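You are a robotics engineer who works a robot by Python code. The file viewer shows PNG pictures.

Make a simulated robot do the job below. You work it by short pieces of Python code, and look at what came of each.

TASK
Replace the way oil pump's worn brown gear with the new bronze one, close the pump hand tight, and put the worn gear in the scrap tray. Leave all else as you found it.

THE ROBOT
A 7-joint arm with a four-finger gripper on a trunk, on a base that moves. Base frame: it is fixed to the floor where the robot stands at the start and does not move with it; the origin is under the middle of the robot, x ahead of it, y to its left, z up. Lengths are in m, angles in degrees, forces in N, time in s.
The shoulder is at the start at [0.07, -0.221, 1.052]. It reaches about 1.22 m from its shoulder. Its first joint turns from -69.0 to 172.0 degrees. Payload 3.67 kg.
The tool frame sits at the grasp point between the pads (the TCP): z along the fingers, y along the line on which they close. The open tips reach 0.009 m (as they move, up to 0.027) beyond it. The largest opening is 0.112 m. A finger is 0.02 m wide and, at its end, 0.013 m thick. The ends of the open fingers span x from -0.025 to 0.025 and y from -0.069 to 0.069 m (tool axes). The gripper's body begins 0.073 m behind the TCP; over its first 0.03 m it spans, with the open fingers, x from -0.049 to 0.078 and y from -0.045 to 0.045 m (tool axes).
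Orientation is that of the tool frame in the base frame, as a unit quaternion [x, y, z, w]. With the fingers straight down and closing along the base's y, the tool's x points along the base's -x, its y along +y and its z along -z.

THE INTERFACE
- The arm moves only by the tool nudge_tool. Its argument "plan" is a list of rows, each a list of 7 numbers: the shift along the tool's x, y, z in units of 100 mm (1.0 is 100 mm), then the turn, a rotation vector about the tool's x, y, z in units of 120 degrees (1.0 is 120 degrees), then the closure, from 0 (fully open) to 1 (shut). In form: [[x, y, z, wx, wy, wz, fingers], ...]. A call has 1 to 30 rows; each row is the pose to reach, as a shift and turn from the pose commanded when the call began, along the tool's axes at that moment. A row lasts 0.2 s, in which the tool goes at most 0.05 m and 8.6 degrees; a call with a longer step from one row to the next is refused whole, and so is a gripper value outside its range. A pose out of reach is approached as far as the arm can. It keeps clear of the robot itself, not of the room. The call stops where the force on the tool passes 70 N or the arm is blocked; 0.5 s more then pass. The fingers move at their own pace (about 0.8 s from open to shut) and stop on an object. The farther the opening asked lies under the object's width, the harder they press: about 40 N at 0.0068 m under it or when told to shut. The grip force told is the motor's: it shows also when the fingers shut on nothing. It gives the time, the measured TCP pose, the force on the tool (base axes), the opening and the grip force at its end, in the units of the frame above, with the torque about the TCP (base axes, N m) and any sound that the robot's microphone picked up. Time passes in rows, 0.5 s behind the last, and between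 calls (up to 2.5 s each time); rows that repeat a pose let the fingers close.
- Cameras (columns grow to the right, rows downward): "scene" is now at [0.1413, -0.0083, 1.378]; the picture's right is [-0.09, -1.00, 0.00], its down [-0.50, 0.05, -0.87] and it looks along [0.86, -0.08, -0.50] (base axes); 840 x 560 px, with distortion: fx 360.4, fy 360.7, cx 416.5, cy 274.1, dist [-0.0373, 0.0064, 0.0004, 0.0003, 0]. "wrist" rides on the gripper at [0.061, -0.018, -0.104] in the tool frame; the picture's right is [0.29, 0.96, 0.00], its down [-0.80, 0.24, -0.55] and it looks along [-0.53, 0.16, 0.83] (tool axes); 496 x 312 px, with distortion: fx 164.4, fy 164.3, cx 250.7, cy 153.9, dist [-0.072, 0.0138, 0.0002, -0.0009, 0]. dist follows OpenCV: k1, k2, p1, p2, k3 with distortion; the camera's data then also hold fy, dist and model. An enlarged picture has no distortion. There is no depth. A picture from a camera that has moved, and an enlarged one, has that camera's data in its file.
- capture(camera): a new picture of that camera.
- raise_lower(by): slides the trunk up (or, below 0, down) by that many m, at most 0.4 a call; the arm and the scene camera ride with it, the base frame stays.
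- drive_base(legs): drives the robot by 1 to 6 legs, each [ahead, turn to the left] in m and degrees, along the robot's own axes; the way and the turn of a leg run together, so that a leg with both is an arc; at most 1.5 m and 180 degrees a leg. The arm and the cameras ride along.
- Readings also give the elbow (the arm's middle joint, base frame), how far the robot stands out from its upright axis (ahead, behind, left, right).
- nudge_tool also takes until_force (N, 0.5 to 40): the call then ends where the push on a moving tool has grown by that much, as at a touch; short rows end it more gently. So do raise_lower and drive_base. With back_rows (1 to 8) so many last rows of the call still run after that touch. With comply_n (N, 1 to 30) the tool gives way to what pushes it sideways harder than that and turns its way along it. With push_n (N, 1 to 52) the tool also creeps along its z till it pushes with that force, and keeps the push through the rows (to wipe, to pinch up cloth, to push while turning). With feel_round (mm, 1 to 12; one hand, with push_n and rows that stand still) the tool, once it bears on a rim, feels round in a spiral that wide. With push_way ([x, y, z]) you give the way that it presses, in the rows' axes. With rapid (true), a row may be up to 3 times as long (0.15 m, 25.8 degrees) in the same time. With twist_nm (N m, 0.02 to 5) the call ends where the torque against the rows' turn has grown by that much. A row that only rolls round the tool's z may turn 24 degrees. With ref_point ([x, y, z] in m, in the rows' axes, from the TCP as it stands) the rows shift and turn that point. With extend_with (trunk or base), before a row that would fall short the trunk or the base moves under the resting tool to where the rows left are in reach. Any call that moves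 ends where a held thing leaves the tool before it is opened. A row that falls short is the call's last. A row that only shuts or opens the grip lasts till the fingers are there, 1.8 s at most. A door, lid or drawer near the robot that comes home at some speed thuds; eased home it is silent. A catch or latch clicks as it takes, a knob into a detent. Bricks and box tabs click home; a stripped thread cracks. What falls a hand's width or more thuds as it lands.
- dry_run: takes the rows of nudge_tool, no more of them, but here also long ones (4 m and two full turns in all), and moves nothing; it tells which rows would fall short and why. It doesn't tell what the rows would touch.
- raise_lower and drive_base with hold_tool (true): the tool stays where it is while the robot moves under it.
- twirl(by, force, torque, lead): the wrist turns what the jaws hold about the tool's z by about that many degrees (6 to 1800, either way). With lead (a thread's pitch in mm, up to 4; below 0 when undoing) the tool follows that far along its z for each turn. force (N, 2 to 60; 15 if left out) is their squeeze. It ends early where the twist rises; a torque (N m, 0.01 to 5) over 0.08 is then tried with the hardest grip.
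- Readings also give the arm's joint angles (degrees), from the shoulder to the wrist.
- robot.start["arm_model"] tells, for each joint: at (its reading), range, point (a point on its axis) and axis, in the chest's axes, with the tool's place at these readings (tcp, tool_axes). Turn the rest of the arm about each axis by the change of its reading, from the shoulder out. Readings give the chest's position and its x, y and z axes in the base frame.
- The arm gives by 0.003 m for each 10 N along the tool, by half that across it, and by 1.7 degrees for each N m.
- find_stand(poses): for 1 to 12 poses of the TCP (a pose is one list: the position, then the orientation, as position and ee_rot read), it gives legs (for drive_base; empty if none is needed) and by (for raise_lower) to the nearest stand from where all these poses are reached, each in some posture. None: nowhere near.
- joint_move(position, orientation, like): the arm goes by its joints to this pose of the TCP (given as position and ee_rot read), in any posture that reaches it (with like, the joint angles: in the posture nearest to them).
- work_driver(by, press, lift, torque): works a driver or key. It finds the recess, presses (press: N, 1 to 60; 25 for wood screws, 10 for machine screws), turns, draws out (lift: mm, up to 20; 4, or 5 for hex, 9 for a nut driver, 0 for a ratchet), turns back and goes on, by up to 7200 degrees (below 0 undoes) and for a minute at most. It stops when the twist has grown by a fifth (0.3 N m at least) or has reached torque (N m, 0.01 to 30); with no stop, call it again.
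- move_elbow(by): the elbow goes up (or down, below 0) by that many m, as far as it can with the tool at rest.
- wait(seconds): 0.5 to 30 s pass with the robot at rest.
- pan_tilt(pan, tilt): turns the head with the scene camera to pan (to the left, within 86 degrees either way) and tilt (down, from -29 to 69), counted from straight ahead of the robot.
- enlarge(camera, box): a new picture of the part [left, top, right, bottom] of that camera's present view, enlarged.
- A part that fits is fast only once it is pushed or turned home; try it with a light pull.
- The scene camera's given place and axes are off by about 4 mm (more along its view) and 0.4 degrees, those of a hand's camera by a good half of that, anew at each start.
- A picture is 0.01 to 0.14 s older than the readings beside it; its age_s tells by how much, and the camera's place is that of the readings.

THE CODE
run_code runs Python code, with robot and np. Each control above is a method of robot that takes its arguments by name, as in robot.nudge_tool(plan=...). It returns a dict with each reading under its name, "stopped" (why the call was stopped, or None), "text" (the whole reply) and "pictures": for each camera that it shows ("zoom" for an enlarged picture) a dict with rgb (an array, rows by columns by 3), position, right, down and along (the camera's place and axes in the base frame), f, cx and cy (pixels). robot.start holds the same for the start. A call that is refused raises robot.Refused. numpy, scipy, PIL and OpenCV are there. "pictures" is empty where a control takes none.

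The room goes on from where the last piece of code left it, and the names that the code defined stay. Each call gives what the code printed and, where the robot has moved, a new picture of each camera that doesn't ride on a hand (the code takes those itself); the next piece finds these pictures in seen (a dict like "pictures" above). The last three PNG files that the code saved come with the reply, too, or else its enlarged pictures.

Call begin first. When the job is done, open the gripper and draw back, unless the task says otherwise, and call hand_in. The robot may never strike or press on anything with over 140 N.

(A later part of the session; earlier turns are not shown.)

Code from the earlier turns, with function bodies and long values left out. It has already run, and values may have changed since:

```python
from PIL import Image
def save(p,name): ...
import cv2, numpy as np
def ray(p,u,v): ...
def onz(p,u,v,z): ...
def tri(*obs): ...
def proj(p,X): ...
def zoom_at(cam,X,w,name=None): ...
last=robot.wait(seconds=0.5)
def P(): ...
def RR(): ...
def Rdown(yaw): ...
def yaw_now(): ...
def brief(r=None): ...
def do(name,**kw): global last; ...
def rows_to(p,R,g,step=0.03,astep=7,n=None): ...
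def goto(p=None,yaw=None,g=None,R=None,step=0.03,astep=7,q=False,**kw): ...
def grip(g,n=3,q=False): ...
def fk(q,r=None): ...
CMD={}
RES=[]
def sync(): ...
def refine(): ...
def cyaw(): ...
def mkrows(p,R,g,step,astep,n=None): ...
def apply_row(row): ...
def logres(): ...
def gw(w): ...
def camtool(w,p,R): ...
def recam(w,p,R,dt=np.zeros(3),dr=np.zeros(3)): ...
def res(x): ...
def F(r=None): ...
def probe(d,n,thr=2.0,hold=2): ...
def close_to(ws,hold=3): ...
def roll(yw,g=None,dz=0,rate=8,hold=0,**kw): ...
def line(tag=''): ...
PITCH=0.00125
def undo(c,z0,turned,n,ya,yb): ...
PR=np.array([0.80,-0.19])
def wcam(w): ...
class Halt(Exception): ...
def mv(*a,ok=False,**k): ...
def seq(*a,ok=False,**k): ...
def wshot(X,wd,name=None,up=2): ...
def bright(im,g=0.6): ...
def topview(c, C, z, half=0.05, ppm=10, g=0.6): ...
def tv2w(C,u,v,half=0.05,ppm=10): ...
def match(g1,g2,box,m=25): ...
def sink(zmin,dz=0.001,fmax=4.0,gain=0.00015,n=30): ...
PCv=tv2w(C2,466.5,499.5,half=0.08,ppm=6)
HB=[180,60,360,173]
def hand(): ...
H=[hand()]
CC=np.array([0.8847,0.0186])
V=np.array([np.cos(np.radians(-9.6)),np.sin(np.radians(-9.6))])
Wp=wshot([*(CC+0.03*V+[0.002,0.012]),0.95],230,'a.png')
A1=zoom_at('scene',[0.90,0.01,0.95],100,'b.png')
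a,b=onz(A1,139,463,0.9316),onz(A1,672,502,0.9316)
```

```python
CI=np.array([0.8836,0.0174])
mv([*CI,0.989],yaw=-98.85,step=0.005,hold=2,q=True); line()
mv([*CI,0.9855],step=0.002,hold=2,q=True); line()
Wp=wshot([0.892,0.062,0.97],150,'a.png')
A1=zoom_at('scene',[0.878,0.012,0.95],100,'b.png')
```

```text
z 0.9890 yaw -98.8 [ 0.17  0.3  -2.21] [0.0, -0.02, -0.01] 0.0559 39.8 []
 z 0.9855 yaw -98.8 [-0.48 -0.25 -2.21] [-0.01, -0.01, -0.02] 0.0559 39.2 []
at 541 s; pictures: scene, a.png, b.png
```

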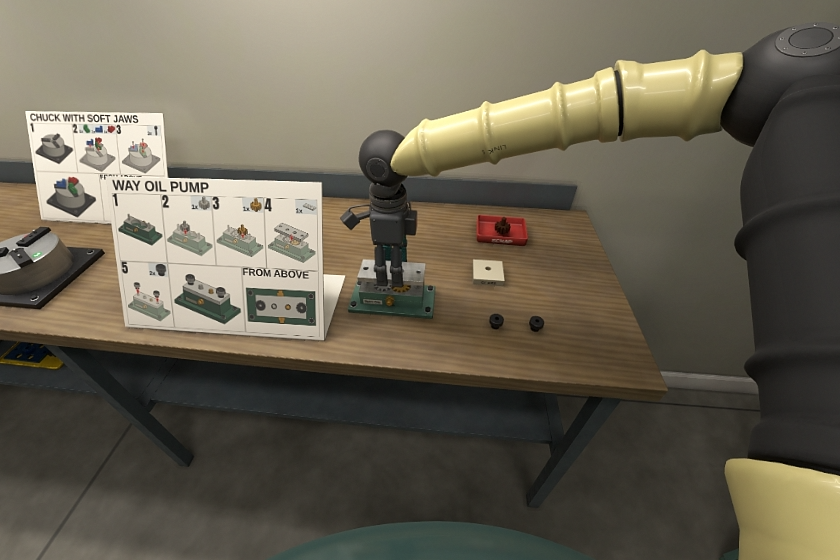

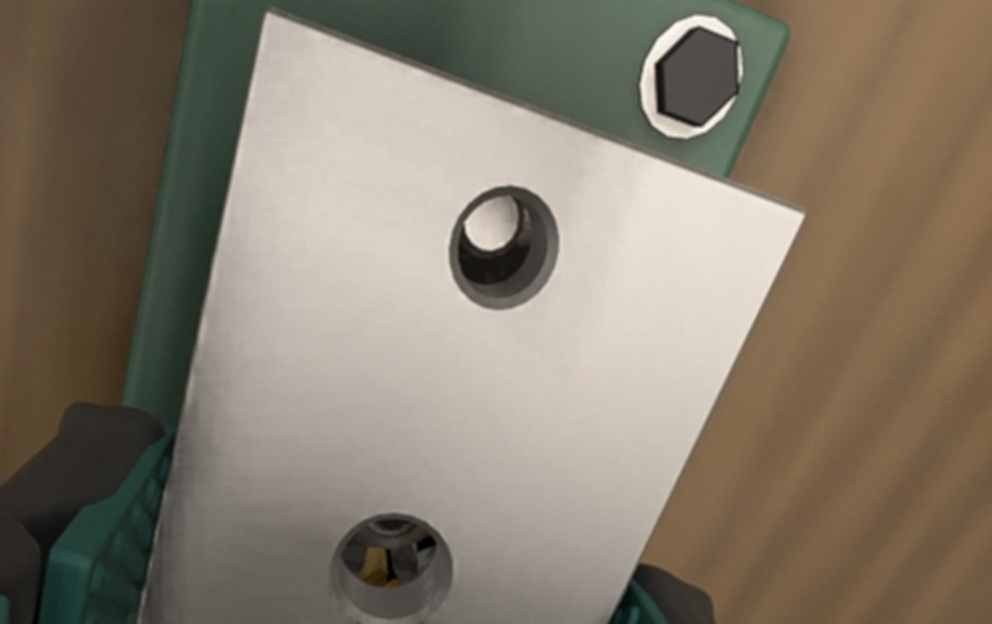

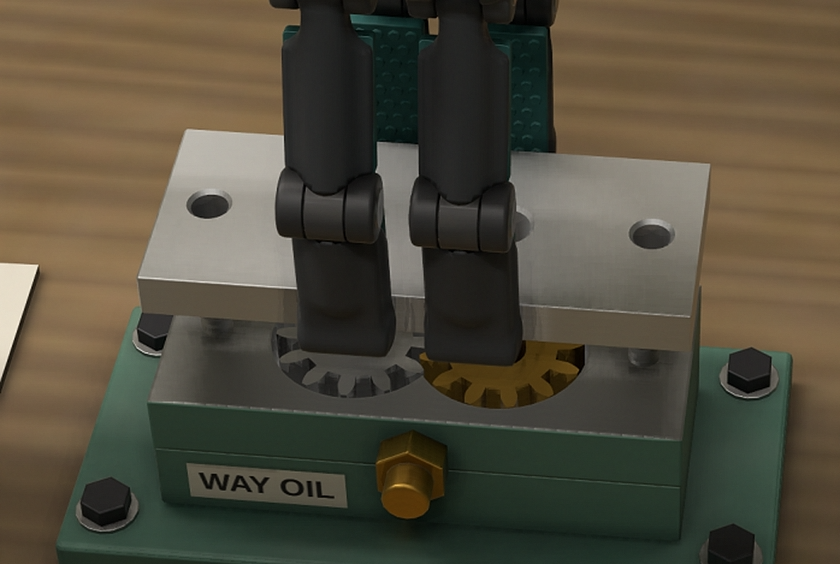

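```python
d=onz(Wp,490,222,0.9605)-onz(Wp,504,247,0.9751); print(d)
for z in [0.9705,0.9715,0.9725]:
    a,b=onz(A1,209,203,z),onz(A1,652,233,z); print(z,a,b,np.linalg.norm(a-b),np.degrees(np.arctan2(*(a-b)[:2])))
    a,b=onz(A1,138,277,z),onz(A1,694,318,z); print(a,b,np.linalg.norm(a-b),np.degrees(np.arctan2(*(a-b)[:2])))
a,b=onz(A1,148,402,0.9316),onz(A1,681,440,0.9316); print('body',a,b,np.linalg.norm(a-b),np.degrees(np.arctan2(*(a-b)[:2])))
```

```text
[ 0.0002  0.0011 -0.0146]
0.9705 [0.8878 0.0641 0.9705] [ 0.8705 -0.0426  0.9705] 0.10811002176750226 9.24553227994628
[0.8621 0.0797 0.9705] [ 0.8402 -0.0505  0.9705] 0.131968872008049 9.573363113827215
0.9715 [0.8867 0.064  0.9715] [ 0.8693 -0.0425  0.9715] 0.1078860987729548 9.245532279946193
[0.861  0.0795 0.9715] [ 0.8391 -0.0504  0.9715] 0.13169553134523201 9.57336311382725
0.9725 [0.8855 0.0638 0.9725] [ 0.8682 -0.0424  0.9725] 0.10766217577840738 9.245532279946282
[0.8599 0.0793 0.9725] [ 0.8381 -0.0503  0.9725] 0.13142219068241504 9.573363113827284
body [0.8594 0.0813 0.9316] [ 0.8387 -0.0477  0.9316] 0.13071376848716432 9.12021378963505
at 541 s; pictures: none, as the robot has not moved
```

```python
mv(d=[0.0002,0.0014,0],hold=2,q=True); line()
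def sink2(zmin,dz=0.001,fmax=3.0,gain=0.00012,n=40):
    for i in range(n):
        f=F(); tz=last['wrist_torque'][2]; d=np.clip(f[:2]*gain,-0.0005,0.0005)*(np.abs(f[:2])>0.8)
        dy=float(np.clip(tz*1.0,-0.25,0.25))*(abs(tz)>0.08)
        down=-dz if (f[2]<fmax and CMD['p'][2]>zmin) else 0
        if down==0 and not d.any() and dy==0: break
        mv(d=[*d,down],yaw=cyaw()+dy,hold=3,q=True); print('  ',CMD['p'],'%.2f'%cyaw(),F(),last['wrist_torque'],last['grip_width'])
sink2(0.954,fmax=1.5,n=36)
A1=zoom_at('scene',[0.878,0.012,0.94],100,'b.png')
Wp=wshot([0.887,0.03,0.945],190,'a.png')
```

```text
z 0.9855 yaw -98.8 [-0.07  0.04 -2.23] [0.02, -0.02, -0.03] 0.0559 38.9 []
   [0.8838 0.0188 0.9845] -98.85 [-0.15  0.   -2.45] [0.0, 0.0, 0.01] 0.0559
   [0.8838 0.0188 0.9835] -98.85 [-0.16  0.09 -2.36] [0.0, -0.01, 0.02] 0.0559
   [0.8838 0.0188 0.9825] -98.85 [ 0.05 -0.21 -2.62] [0.0, 0.01, -0.01] 0.0559
   [0.8838 0.0188 0.9815] -98.85 [-0.26 -0.23 -2.03] [0.03, -0.02, 0.01] 0.0559
   [0.8838 0.0188 0.9805] -98.85 [ 0.08 -0.46 -2.21] [-0.02, 0.01, 0.02] 0.0559
   [0.8838 0.0188 0.9795] -98.85 [-1.28 -1.74 -1.64] [-0.05, 0.03, 0.02] 0.0559
   [0.8836 0.0186 0.9785] -98.85 [-0.41 -2.26 -1.79] [-0.08, -0.01, 0.03] 0.0559
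   [0.8836 0.0183 0.9775] -98.85 [-0.24 -0.34 -2.41] [0.0, -0.02, 0.03] 0.0559
   [0.8836 0.0183 0.9765] -98.85 [-0.37 -0.31 -1.84] [0.02, 0.01, 0.0] 0.0559
   [0.8836 0.0183 0.9755] -98.85 [-0.26 -0.73 -1.78] [0.0, 0.04, 0.01] 0.0559
   [0.8836 0.0183 0.9745] -98.85 [-0.05 -0.59 -1.98] [0.01, -0.04, 0.01] 0.0559
   [0.8836 0.0183 0.9735] -98.85 [-0.25 -1.41 -1.86] [-0.03, 0.02, 0.01] 0.0559
   [0.8836 0.0182 0.9725] -98.85 [ 0.52 -0.5  -1.99] [-0.03, -0.05, 0.0] 0.0559
   [0.8836 0.0182 0.9715] -98.85 [-0.36 -1.28 -2.2 ] [-0.02, 0.02, 0.02] 0.0559
   [0.8836 0.018  0.9705] -98.85 [ 0.15 -0.17 -2.31] [0.01, -0.02, -0.01] 0.0559
   [0.8836 0.018  0.9695] -98.85 [-0.28  0.16 -2.36] [-0.03, 0.0, 0.0] 0.0559
   [0.8836 0.018  0.9685] -98.85 [ 0.06  0.09 -2.43] [-0.03, -0.03, 0.02] 0.0559
   [0.8836 0.018  0.9675] -98.85 [-0.25  0.5  -2.19] [0.04, 0.01, -0.01] 0.0559
   [0.8836 0.018  0.9665] -98.85 [-0.12  0.41 -2.18] [0.0, 0.01, 0.03] 0.0559
   [0.8836 0.018  0.9655] -98.85 [ 0.15  0.15 -2.5 ] [0.02, -0.02, -0.01] 0.0559
   [0.8836 0.018  0.9645] -98.85 [-0.31 -0.74 -2.18] [-0.04, 0.0, 0.02] 0.0559
   [0.8836 0.018  0.9635] -98.85 [ 0.03  0.05 -2.01] [0.0, 0.03, 0.01] 0.0559
   [0.8836 0.018  0.9625] -98.85 [-0.62  0.35 -2.53] [0.01, 0.02, -0.01] 0.0559
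   [0.8836 0.018  0.9615] -98.85 [-0.74  0.63 -2.27] [0.01, -0.01, 0.01] 0.0559
   [0.8836 0.018  0.9605] -98.85 [-0.12  0.57 -2.53] [0.01, 0.02, 0.03] 0.0559
   [0.8836 0.018  0.9595] -98.85 [-1.6   0.43 -2.61] [0.02, 0.01, 0.05] 0.0559
   [0.8835 0.018  0.9585] -98.85 [-0.3  -0.45 -2.5 ] [0.01, 0.0, 0.0] 0.0559
   [0.8835 0.018  0.9575] -98.85 [ 0.01  0.13 -2.25] [0.02, 0.02, 0.01] 0.0559
   [0.8835 0.018  0.9565] -98.85 [-0.79 -0.07 -2.37] [0.01, 0.04, 0.04] 0.0559
   [0.8835 0.018  0.9555] -98.85 [ 0.5  -0.28  0.92] [-0.1, 0.06, 0.04] 0.0559
   [0.8835 0.018  0.9545] -98.85 [-0.17 -0.02  1.24] [-0.22, 0.07, 0.06] 0.0559
   [0.8835 0.018  0.9535] -98.85 [-0.46  0.27  2.57] [0.19, 0.08, 0.0] 0.0559
at 570 s; pictures: scene, b.png, a.png
```

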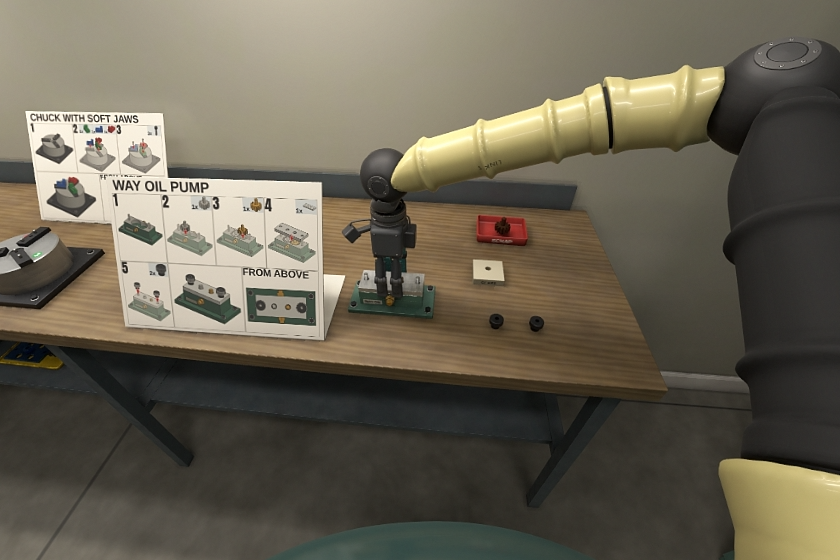

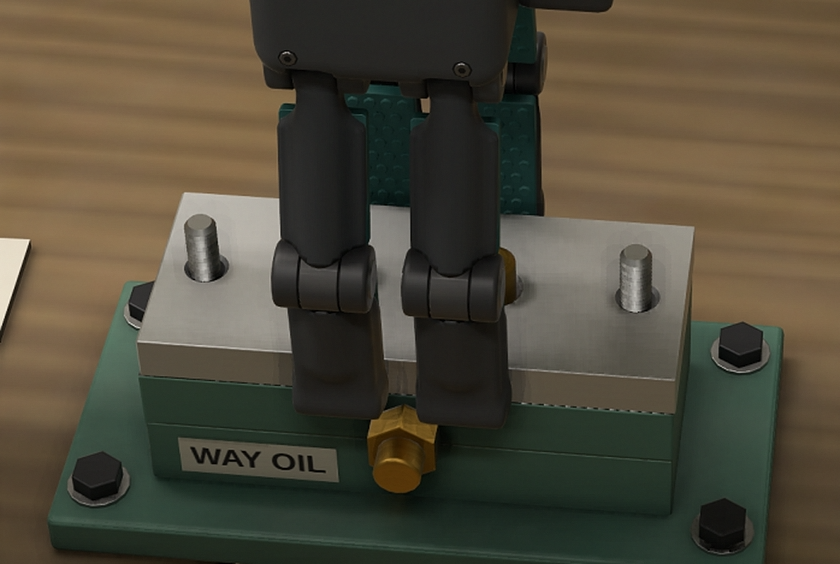

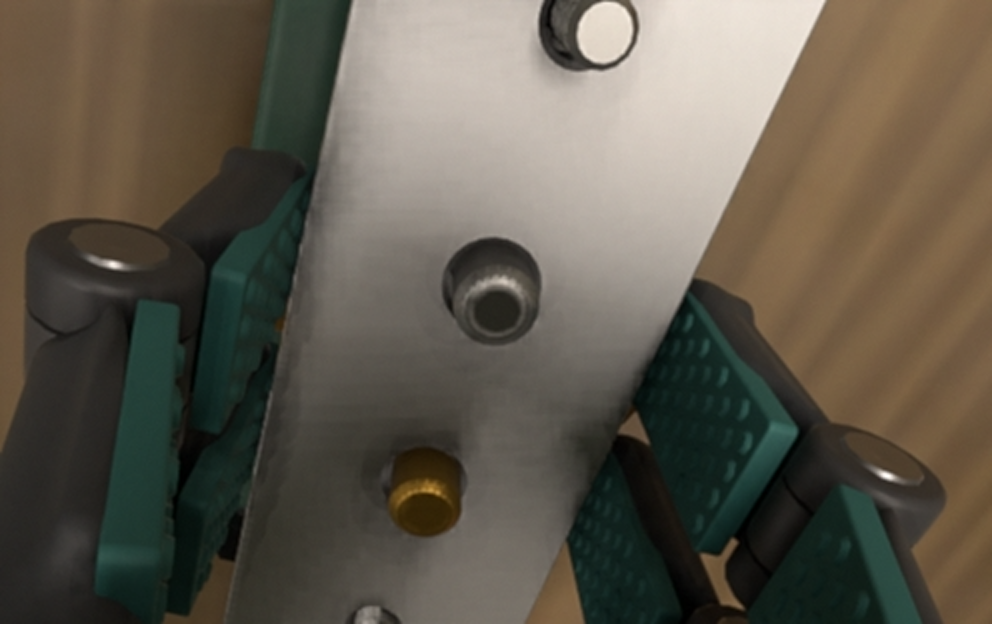

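```python
mv(d=[0,0,0.001],q=True,hold=1); mv(g=gw(0.068),hold=2,q=True); line()
mv(d=[0,0,0.03],step=0.008,q=True); mv(d=[0,0,0.035],q=True)
RES.clear()
mv([0.85,-0.08,1.02],yaw=-55,q=True,hold=1); mv([*PR,1.02],yaw=-9.5,g=gw(0.05),q=True,hold=1)
ZC2=zoom_at('scene',[0.878,0.012,0.94],100,'b.png')
for z in [1.0,0.98,0.96]: mv([*PR,z],q=True,hold=1)
print(np.mean([a for a,b in RES],0),np.mean([b for a,b in RES],0))
Wn=wshot([*PR,0.904],84,'a.png')
Image.fromarray(topview(Wn,PR,0.9065,half=0.025,ppm=16,g=0.45)).save('c.png')
```

```text
z 0.9545 yaw -98.8 [ 0.04 -0.29 -0.42] [0.0, -0.01, -0.02] 0.0675 0.1 []
[ 0.0006  0.001  -0.0008] [-0.126  -0.2586 -0.1184]
at 580 s; pictures: scene, b.png, a.png, c.png
```

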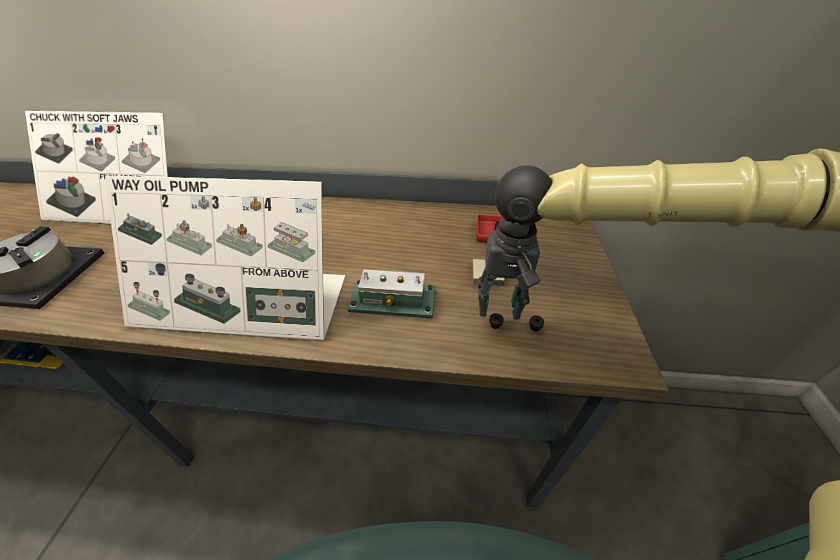

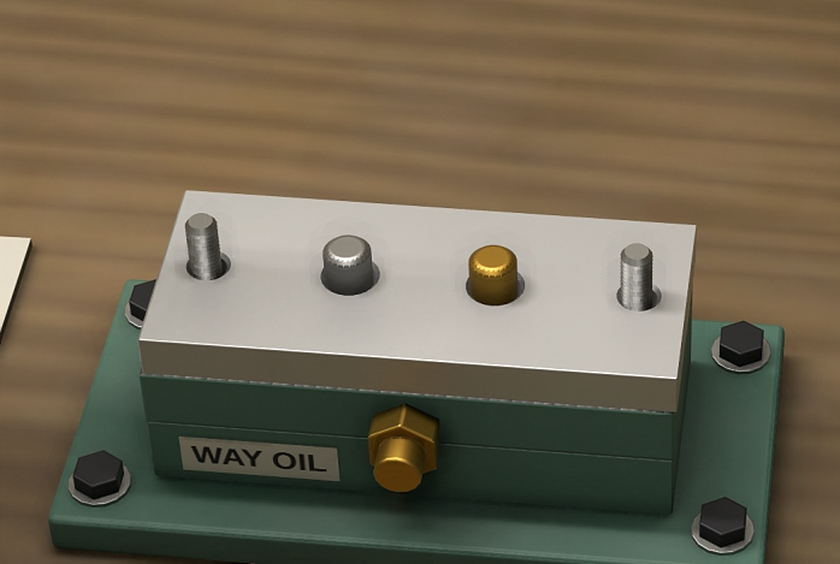

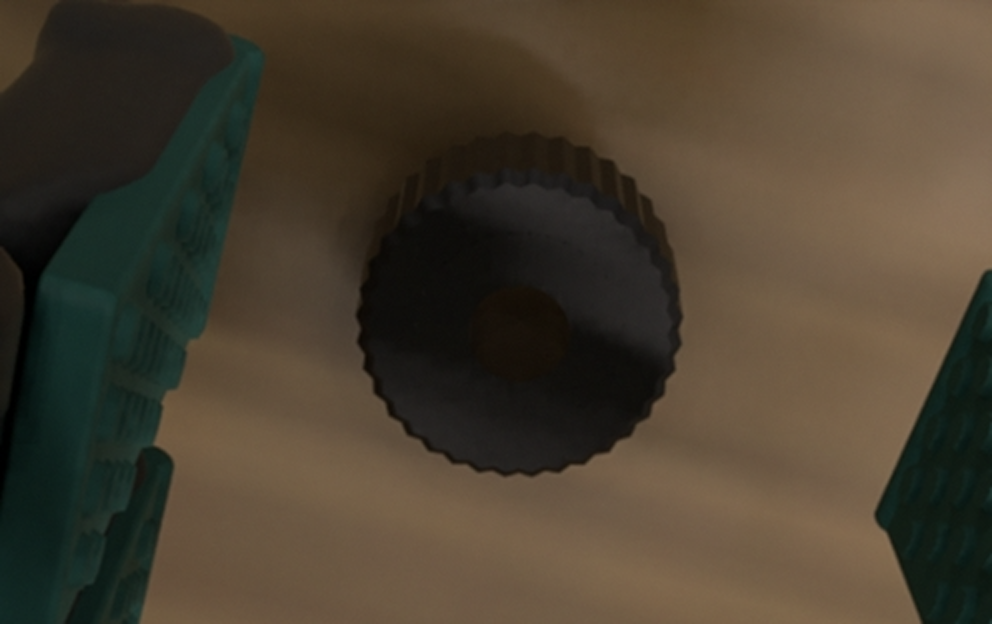

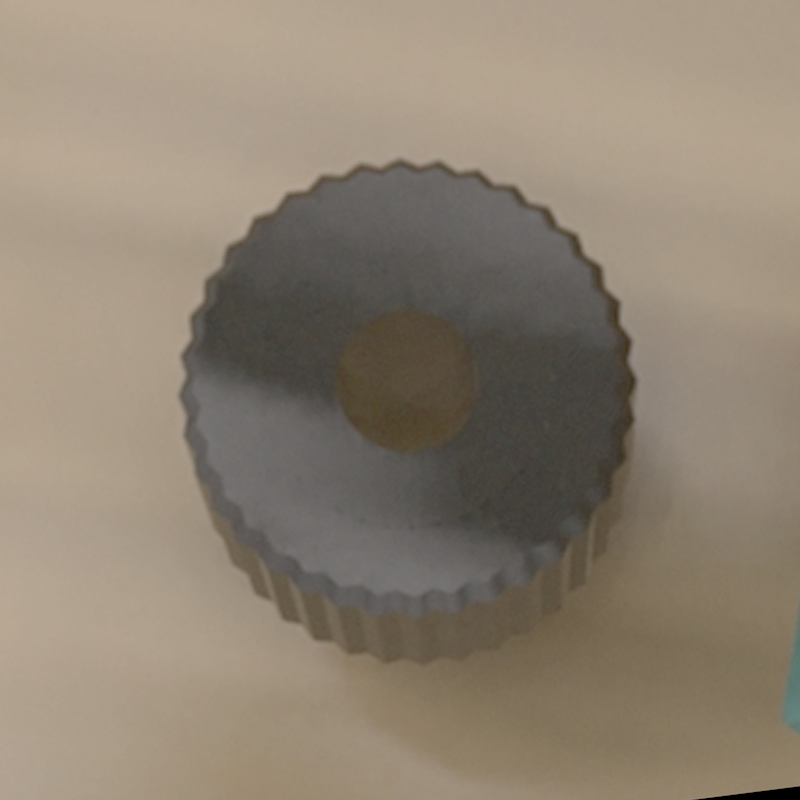

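```python
pn=tv2w(PR,408,381,half=0.025,ppm=16); print(pn)
mv([*pn,0.94],g=gw(0.038),hold=1,q=True); mv([*pn,0.9218],step=0.005,hold=2,q=True); line()
close_to([0.030,0.0205])
mv(d=[0,0,0.006],step=0.002,hold=2,q=True); line()
NB=[205,95,290,148]
def nutshot(name=None):
    z=robot.enlarge(camera='wrist',box=NB)['pictures']['zoom']; return bright(z['rgb'],0.5)
n0=nutshot()
mv([*pn,1.012],step=0.01,hold=1,q=True)
SR=np.array([0.8835,0.0181])-0.054*np.array([np.sin(np.radians(9.3)),np.cos(np.radians(9.3))]); print(SR)
mv([*SR,1.012],step=0.01,hold=2,q=True); line()
n1=nutshot()
Image.fromarray(np.hstack([n0,n1])).save('c.png')
Ws=wshot([*SR,0.965],100,'a.png')
A1=zoom_at('scene',[0.871,-0.041,0.965],70,'b.png')
```

```text
[ 0.8012 -0.1905]
 z 0.9218 yaw -9.6 [ 0.32  0.46 -0.55] [0.04, 0.01, 0.05] 0.0375 0.1 []
  ask 0.03 w 0.0296 gf 0.0 F [-0.12  0.2  -0.09] T [-0.03, 0.02, 0.01]
  ask 0.0205 w 0.0256 gf 23.4 F [-0.08  0.18  0.61] T [-0.01, 0.06, 0.03]
 z 0.9278 yaw -9.6 [ 0.27 -0.5  -0.39] [0.04, -0.04, -0.02] 0.0256 22.7 []
[ 0.8748 -0.0352]
 z 1.0120 yaw -9.6 [ 0.04  0.09 -1.07] [0.03, 0.0, 0.03] 0.0256 23.3 []
at 592 s; pictures: scene, c.png, a.png, b.png
```

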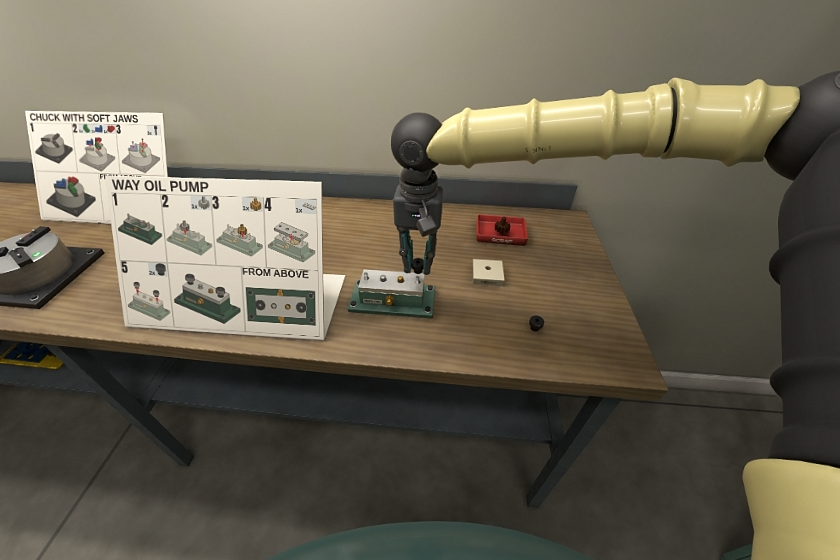

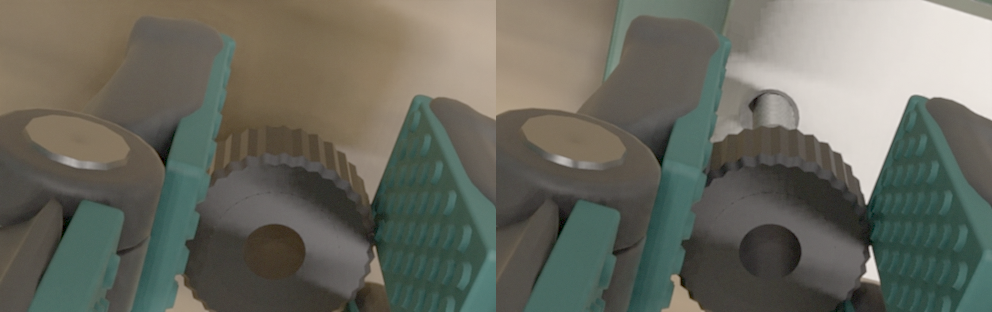

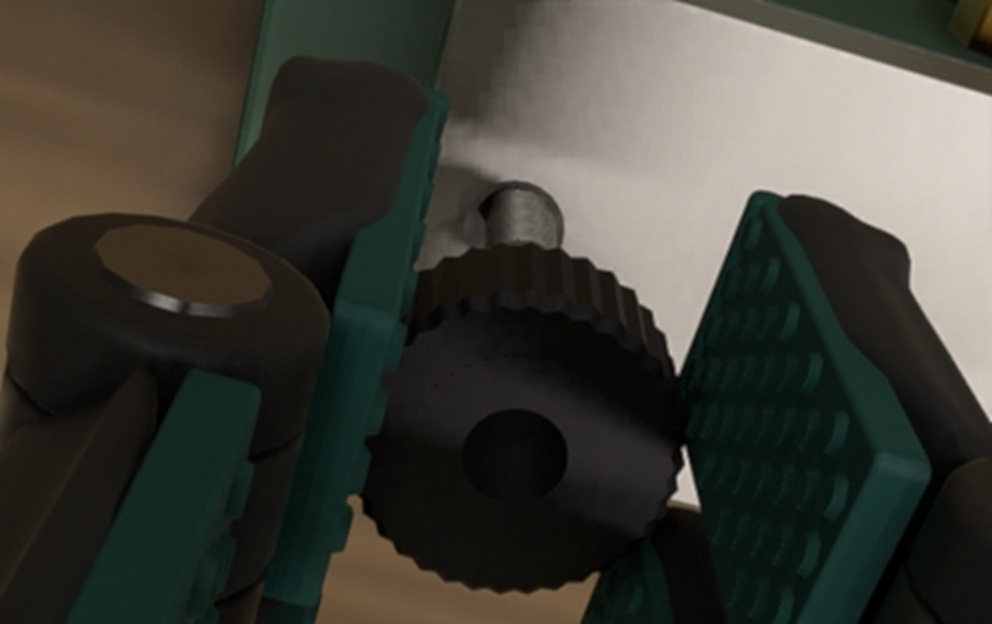

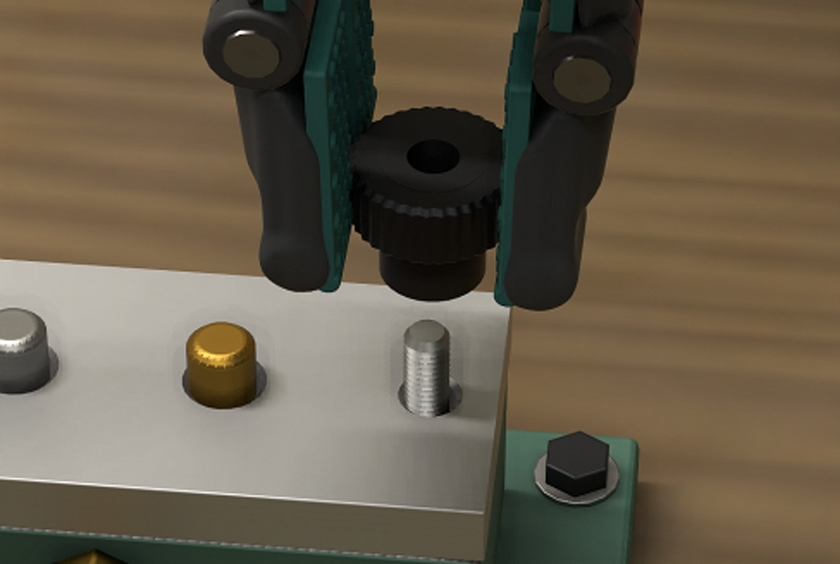

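```python
print('wrist nut',onz(Ws,515,455,0.9965),'stud',onz(Ws,524,218,0.9455))
for z in [0.993,0.994,0.995]: print('scene nut',onz(A1,433,156,z),onz(A1,432,265,z-0.0225))
print('stud',onz(A1,427,331,0.957),onz(A1,426,400,0.9425))
```

```text
wrist nut [ 0.8748 -0.035   0.9965] stud [ 0.8724 -0.0339  0.9455]
scene nut [ 0.8726 -0.042   0.993 ] [ 0.8709 -0.0418  0.9705]
scene nut [ 0.8714 -0.0419  0.994 ] [ 0.8698 -0.0417  0.9715]
scene nut [ 0.8702 -0.0418  0.995 ] [ 0.8686 -0.0416  0.9725]
stud [ 0.8693 -0.0408  0.957 ] [ 0.8676 -0.0406  0.9425]
at 592 s; pictures: none, as the robot has not moved
```

```python
SR=SR+[-0.0021,0.0011]
mv([*SR,1.001],step=0.004,hold=2,q=True); line()
A1=zoom_at('scene',[0.871,-0.041,0.965],70,'b.png')
sink(0.984,fmax=2.0,n=20)
A1=zoom_at('scene',[0.871,-0.041,0.965],70,'a.png')
```

```text
z 1.0010 yaw -9.6 [-0.07 -0.19 -0.54] [0.01, -0.01, 0.03] 0.0256 22.8 []
   [ 0.8727 -0.0341  1.    ] [-0.08 -0.18 -0.8 ] [-0.02, 0.02, -0.04] 0.0256
   [ 0.8727 -0.0341  0.999 ] [-0.23  0.26 -0.58] [0.01, 0.0, 0.0] 0.0256
   [ 0.8727 -0.0341  0.998 ] [-0.05  0.04 -0.49] [0.02, -0.02, 0.0] 0.0256
   [ 0.8727 -0.0341  0.997 ] [-0.17  0.14 -0.48] [0.02, 0.0, 0.03] 0.0256
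   [ 0.8727 -0.0341  0.996 ] [-0.12  0.06  0.54] [0.03, -0.01, -0.02] 0.0256
   [ 0.8727 -0.0341  0.995 ] [-0.41  0.6   5.  ] [-0.01, 0.0, 0.03] 0.0256
at 599 s; pictures: scene, b.png, a.png
```

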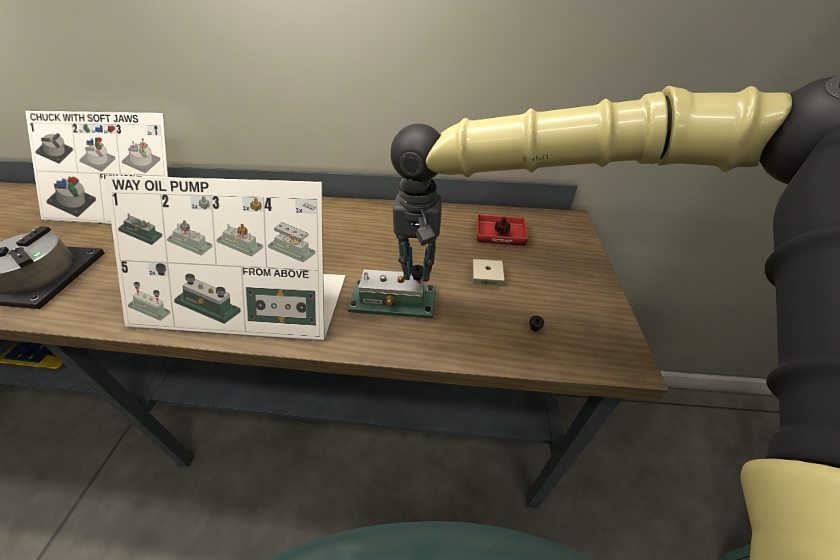

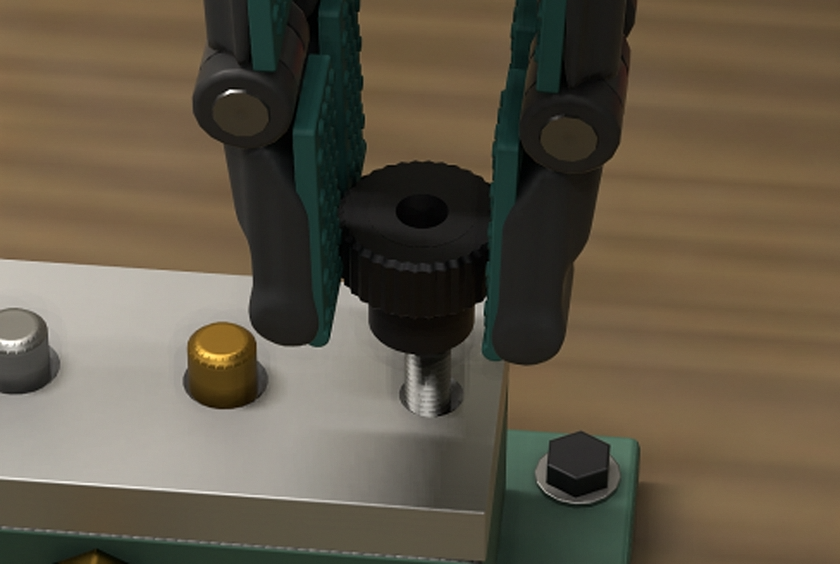

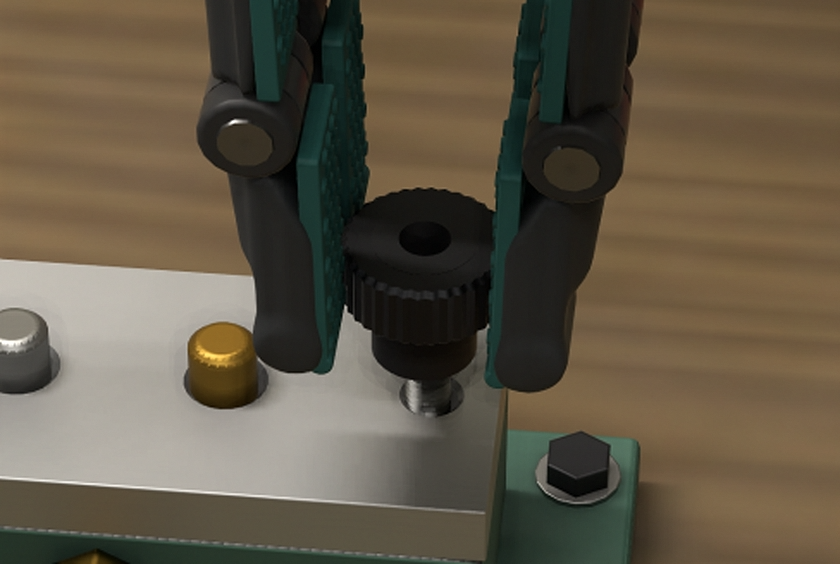

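```python
c=CMD['p'].copy()+[0,0,0.0003]
for dx,dy in [(0,-0.6),(0.7,-0.6),(1.2,0),(0.7,0.6),(0,0.6),(-0.7,0.6),(-1.2,0),(-0.7,-0.6),(0,-1.2),(0,-0.3)]:
    mv(c+[dx/1000,dy/1000,0],hold=3,q=True); print(dx,dy,F(),last['wrist_torque'])
    if F()[2]<0.3: break
A1=zoom_at('scene',[0.871,-0.041,0.965],70,'a.png')
```

```text
0 -0.6 [-0.41  0.67  4.93] [0.0, -0.02, -0.01]
0.7 -0.6 [-2.17  0.15  4.98] [0.02, 0.07, -0.01]
1.2 0 [-2.21  0.25  5.31] [0.0, 0.07, -0.01]
0.7 0.6 [-0.81 -2.15  5.07] [-0.09, 0.05, -0.01]
0 0.6 [ 0.73 -1.75  4.29] [-0.09, -0.03, -0.02]
-0.7 0.6 [ 0.92 -1.58  4.55] [-0.1, -0.04, -0.01]
-1.2 0 [1.62 0.42 4.42] [0.0, -0.1, -0.01]
-0.7 -0.6 [0.4  2.04 4.38] [0.11, -0.01, 0.04]
0 -1.2 [0.36 0.35 2.77] [0.0, 0.0, -0.01]
0 -0.3 [ 1.45 -0.53  1.77] [-0.03, -0.07, 0.03]
at 608 s; pictures: scene, a.png
```

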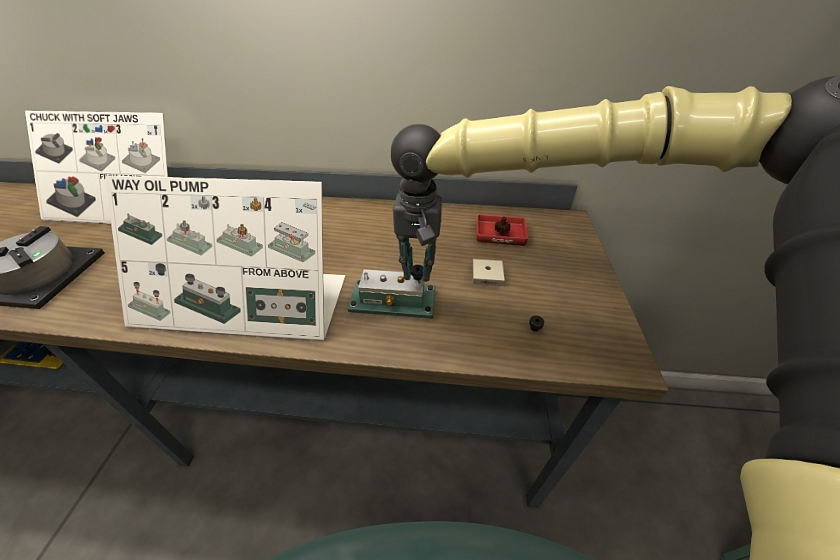

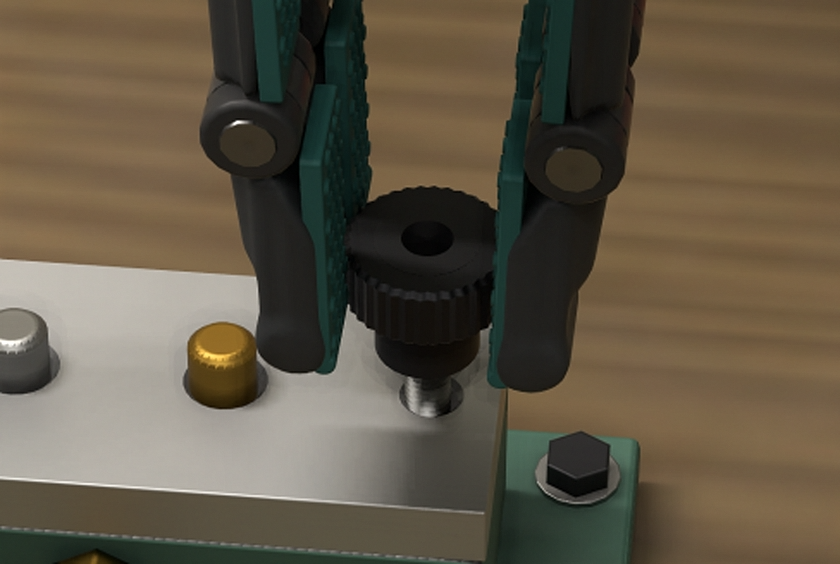

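```python
mv(c+[0.0007,-0.0007,0],hold=3,q=True); line()
sink(0.984,fmax=2.5,n=22,gain=0.0002)
A1=zoom_at('scene',[0.871,-0.041,0.965],70,'a.png')
```

```text
z 0.9953 yaw -9.6 [ 2.16 -0.39  1.52] [-0.02, -0.11, 0.01] 0.0256 22.5 []
   [ 0.8738 -0.0348  0.9943] [0.98 0.11 2.45] [0.02, -0.08, -0.01] 0.0256
   [ 0.874  -0.0348  0.9933] [ 1.6  -1.56  4.06] [-0.05, -0.09, -0.02] 0.0256
   [ 0.8743 -0.0351  0.9933] [ 0.46  0.18 -0.67] [0.03, 0.02, 0.0] 0.0256
   [ 0.8743 -0.0351  0.9923] [ 0.03 -0.3  -0.77] [0.0, 0.02, 0.01] 0.0256
   [ 0.8743 -0.0351  0.9913] [ 1.87 -1.47  0.07] [-0.06, -0.04, -0.03] 0.0256
   [ 0.8747 -0.0354  0.9903] [-0.1  -0.26 -0.82] [0.01, 0.0, -0.01] 0.0256
   [ 0.8747 -0.0354  0.9893] [2.51 0.5  0.56] [0.05, -0.08, 0.0] 0.0256
   [ 0.8752 -0.0354  0.9883] [ 0.58 -0.22 -0.69] [0.0, -0.02, -0.02] 0.0256
   [ 0.8752 -0.0354  0.9873] [ 1.74 -0.21  0.17] [0.01, -0.08, 0.0] 0.0256
   [ 0.8755 -0.0354  0.9863] [ 2.56  0.74 -1.57] [0.02, -0.02, 0.0] 0.0256
   [ 0.8761 -0.0352  0.9853] [-0.13  0.96  0.56] [-0.01, 0.0, -0.01] 0.0256
   [ 0.8761 -0.0351  0.9843] [-0.39  1.21  2.56] [0.02, 0.02, -0.01] 0.0256
   [ 0.8761 -0.0348  0.9843] [-0.51  1.09  2.72] [0.03, 0.04, -0.02] 0.0256
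   [ 0.8761 -0.0346  0.9843] [-0.31  1.41  3.06] [0.01, 0.04, -0.04] 0.0256
   [ 0.8761 -0.0343  0.9843] [-1.12 -1.39  2.91] [-0.04, 0.07, 0.06] 0.0256
   [ 0.8758 -0.0346  0.9843] [2.32 0.69 3.13] [0.01, -0.04, 0.03] 0.0256
   [ 0.8763 -0.0345  0.9843] [2.73 0.55 3.31] [-0.01, -0.01, 0.02] 0.0256
   [ 0.8768 -0.0345  0.9843] [-0.77 -1.64  3.24] [-0.05, 0.0, 0.02] 0.0256
   [ 0.8767 -0.0348  0.9843] [-0.74 -1.81  2.86] [-0.07, 0.02, 0.03] 0.0256
   [ 0.8765 -0.0351  0.9843] [-0.64  0.98  2.83] [-0.05, 0.01, -0.01] 0.0256
   [ 0.8764 -0.0349  0.9843] [-0.51  1.28  3.03] [-0.03, -0.04, 0.0] 0.0256
   [ 0.8764 -0.0347  0.9843] [-4.   -1.8   3.14] [-0.04, 0.05, 0.02] 0.0256
at 629 s; pictures: scene, a.png
```

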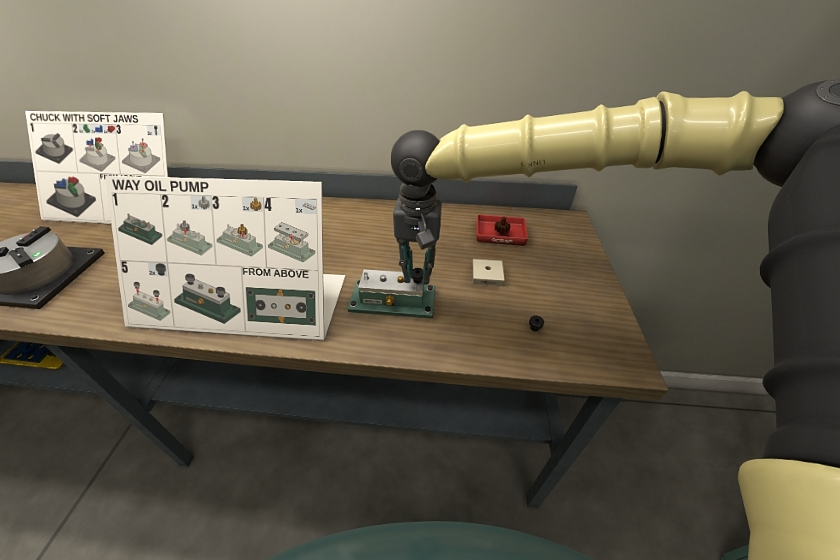

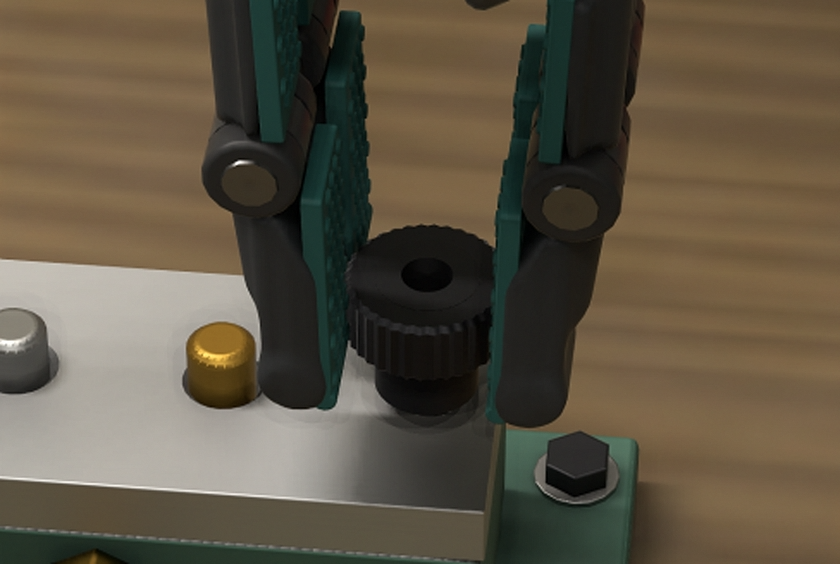

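```python
SR=np.array([0.8762,-0.0348])
mv([*SR,0.9843],hold=2,q=True); line()
for yw in [-30,-55,-80]:
    roll(yw,rate=6,dz=-PITCH*25/360,hold=2); line()
mv(d=[0,0,0.0025],hold=3,q=True); line('pull')
mv(d=[0,0,-0.0015],hold=3,q=True); line()
```

```text
z 0.9843 yaw -9.8 [-3.52 -2.15  3.4 ] [-0.08, 0.11, 0.0] 0.0256 22.6 []
 z 0.9842 yaw -30.1 [-4.54  0.05  0.26] [0.04, 0.03, 0.04] 0.0256 22.3 []
 z 0.9841 yaw -55.3 [-5.01 -1.96  2.55] [-0.05, 0.05, 0.07] 0.0256 22.8 []
 z 0.9840 yaw -79.9 [-4.63 -2.38  3.13] [-0.04, 0.22, 0.03] 0.0256 22.3 []
pull z 0.9865 yaw -79.9 [-4.34 -1.94 -1.3 ] [0.0, 0.18, 0.0] 0.0256 22.6 []
 z 0.9850 yaw -79.9 [-3.72 -1.97  0.4 ] [-0.04, 0.21, 0.03] 0.0256 22.7 []
at 636 s; pictures: scene
```

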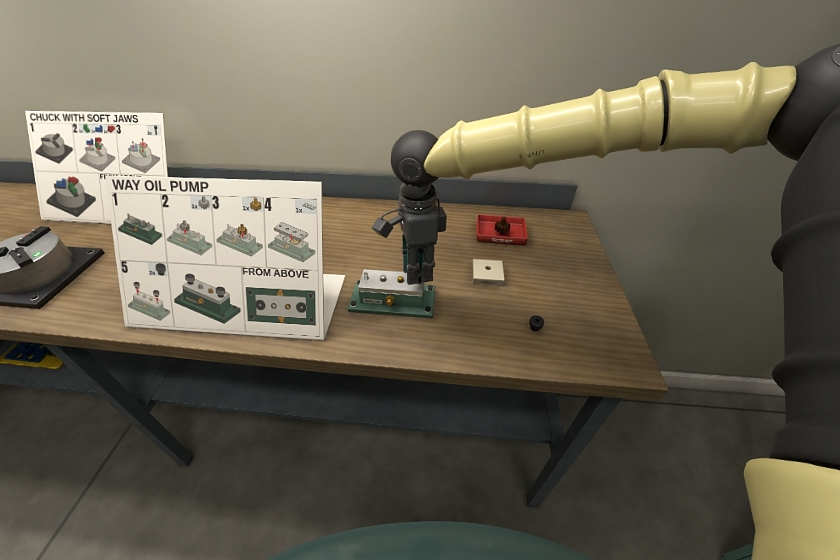

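```python
def screw(c,z,n,ya,yb,lim=0.2,push=0.0007):
    # ya>yb: clockwise strokes
    c=np.array(c,float); tot=0
    for i in range(n):
        mv(g=gw(0.035),hold=1,q=True); mv([*c,z],q=True)
        roll(ya,rate=20,hold=1); mv(g=gw(0.021),hold=2,q=True); f0=F()
        mv(d=[0,0,-push],q=True)
        r=roll(yb,rate=8,dz=-PITCH*(ya-yb)/360,hold=2,twist_nm=lim,ok=True); f1=F()
        done=ya-yaw_now(); tot+=done; z-=PITCH*done/360
        print(i,'turned %.0f'%tot,'z %.4f'%z,c,f0,f1,last['wrist_torque'],last['grip_width'],last['grip_force'])
        if r['stopped']: return c,z,True
        c=c+np.clip((f0[:2]+f1[:2])/2*0.00012,-0.0005,0.0005)
    return c,z,False
SR=SR+[-0.0008,-0.0003]
SR,zs,t=screw(SR,0.9850,3,45,-75)
mv(d=[0,0,0.003],hold=3,q=True); line('pull')
mv(d=[0,0,-0.002],hold=1,q=True)
mv(g=gw(0.035),hold=1,q=True); roll(-9.5,rate=20,hold=1)
A1=zoom_at('scene',[0.871,-0.041,0.965],70,'a.png')
```

```text
0 turned 120 z 0.9846 [ 0.8754 -0.0351] [-0.3   1.22  0.14] [-1.21 -2.22  0.48] [-0.02, -0.05, 0.02] 0.0255 19.5
1 turned 241 z 0.9842 [ 0.8753 -0.0352] [-0.57  1.07  0.48] [3.67 0.51 1.09] [-0.03, -0.04, 0.03] 0.0254 23.7
2 turned 361 z 0.9837 [ 0.8755 -0.0351] [-0.83  0.69  0.03] [-1.67 -2.84  0.63] [-0.01, -0.03, 0.06] 0.0253 18.9
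pull z 0.9860 yaw -74.9 [-1.12  0.68 -7.64] [0.02, -0.01, -0.01] 0.0253 19.2 []
at 665 s; pictures: scene, a.png
```

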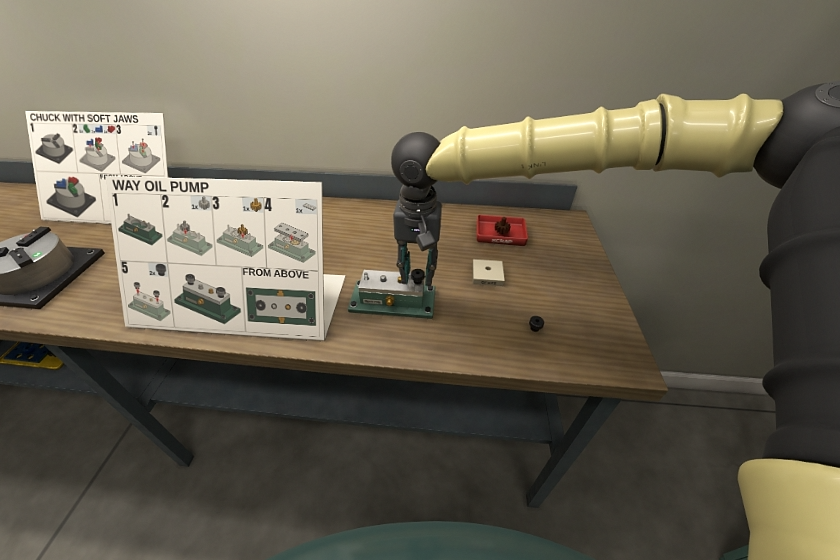

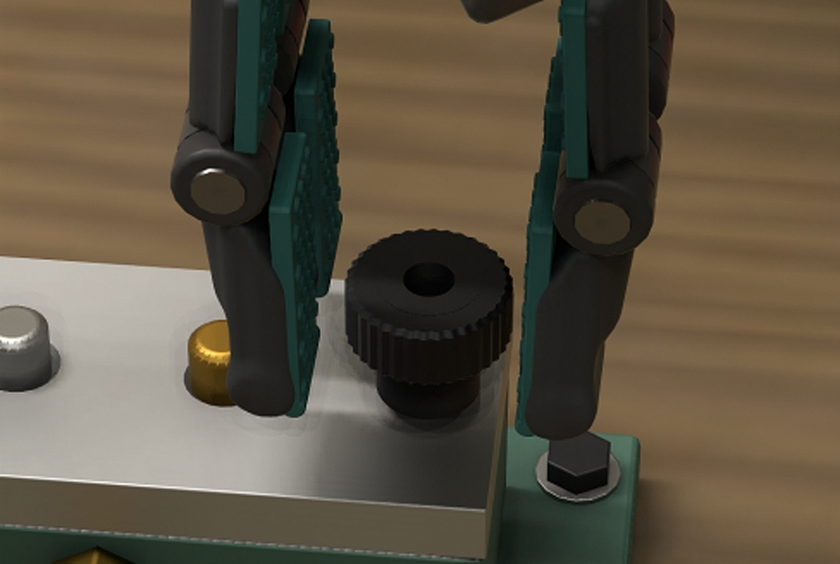

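```python
SR,zs,t=screw(SR,zs,8,45,-75,lim=0.15); print(t)
print(last['text'])
```

```text
0 turned 120 z 0.9833 [ 0.8753 -0.0352] [-0.5   0.77  0.3 ] [-0.08  1.25  5.81] [0.01, -0.01, 0.02] 0.0258 19.5
1 turned 241 z 0.9829 [ 0.8753 -0.0351] [-0.88  0.51 -0.1 ] [-1.13 -3.09  0.91] [-0.01, 0.01, 0.04] 0.0257 19.3
2 turned 361 z 0.9825 [ 0.8752 -0.0352] [-0.43 -0.51  0.09] [0.09 1.21 3.54] [0.04, -0.01, 0.02] 0.0253 18.9
3 turned 481 z 0.9821 [ 0.8752 -0.0352] [-0.08  0.11  0.53] [-0.58  4.56  0.53] [0.07, 0.0, 0.03] 0.0256 22.8
4 turned 601 z 0.9817 [ 0.8751 -0.0349] [-0.46 -0.55  0.19] [-2.68  0.59  3.17] [0.03, 0.04, 0.02] 0.0257 19.1
!! clock: 713.0
position: [0.8742, -0.0362, 0.9794]
ee_rot: [0.156, 0.988, 0.002, 0.002]
force: [-1.2, 1.7, 0.1]
wrist_torque: [0.03, -0.04, -0.12]
grip_width: 0.0251
grip_force: 19.5
joint angles: [112.0, 31.7, 69.6, 109.0, 105.1, 76.2, -90.3]
elbow: [0.6947, -0.4684, 1.3075]
joints allow a turn about the tool's z of: [300.0, -80.0]
trunk travel left (down, up): [-0.594, 0.246]
robot x, y, heading: [0.1959, -0.0017, -0.2]
stands out: [0.734, 0.28, 0.3, 0.553]
chest position: [0.1957, -0.0005, 1.1464]
chest axes: [[1.0, -0.0067, -0.0002], [0.0067, 1.0, 0.0002], [0.0002, -0.0002, 1.0]]
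head pan, tilt: [-3.0, 42.1]
stopped in row 9: the torque grew by the amount asked; the commanded pose is now the measured one
5 turned 664 z 0.9814 [ 0.8749 -0.0349] [ 0.84 -0.2   0.39] [-1.2  1.7  0.1] [0.03, -0.04, -0.12] 0.0251 19.5
True
clock: 713.0
position: [0.8742, -0.0362, 0.9794]
ee_rot: [0.156, 0.988, 0.002, 0.002]
force: [-1.2, 1.7, 0.1]
wrist_torque: [0.03, -0.04, -0.12]
grip_width: 0.0251
grip_force: 19.5
joint angles: [112.0, 31.7, 69.6, 109.0, 105.1, 76.2, -90.3]
elbow: [0.6947, -0.4684, 1.3075]
joints allow a turn about the tool's z of: [300.0, -80.0]
trunk travel left (down, up): [-0.594, 0.246]
robot x, y, heading: [0.1959, -0.0017, -0.2]
stands out: [0.734, 0.28, 0.3, 0.553]
chest position: [0.1957, -0.0005, 1.1464]
chest axes: [[1.0, -0.0067, -0.0002], [0.0067, 1.0, 0.0002], [0.0002, -0.0002, 1.0]]
head pan, tilt: [-3.0, 42.1]
stopped in row 9: the torque grew by the amount asked; the commanded pose is now the measured one
at 713 s; pictures: scene
```

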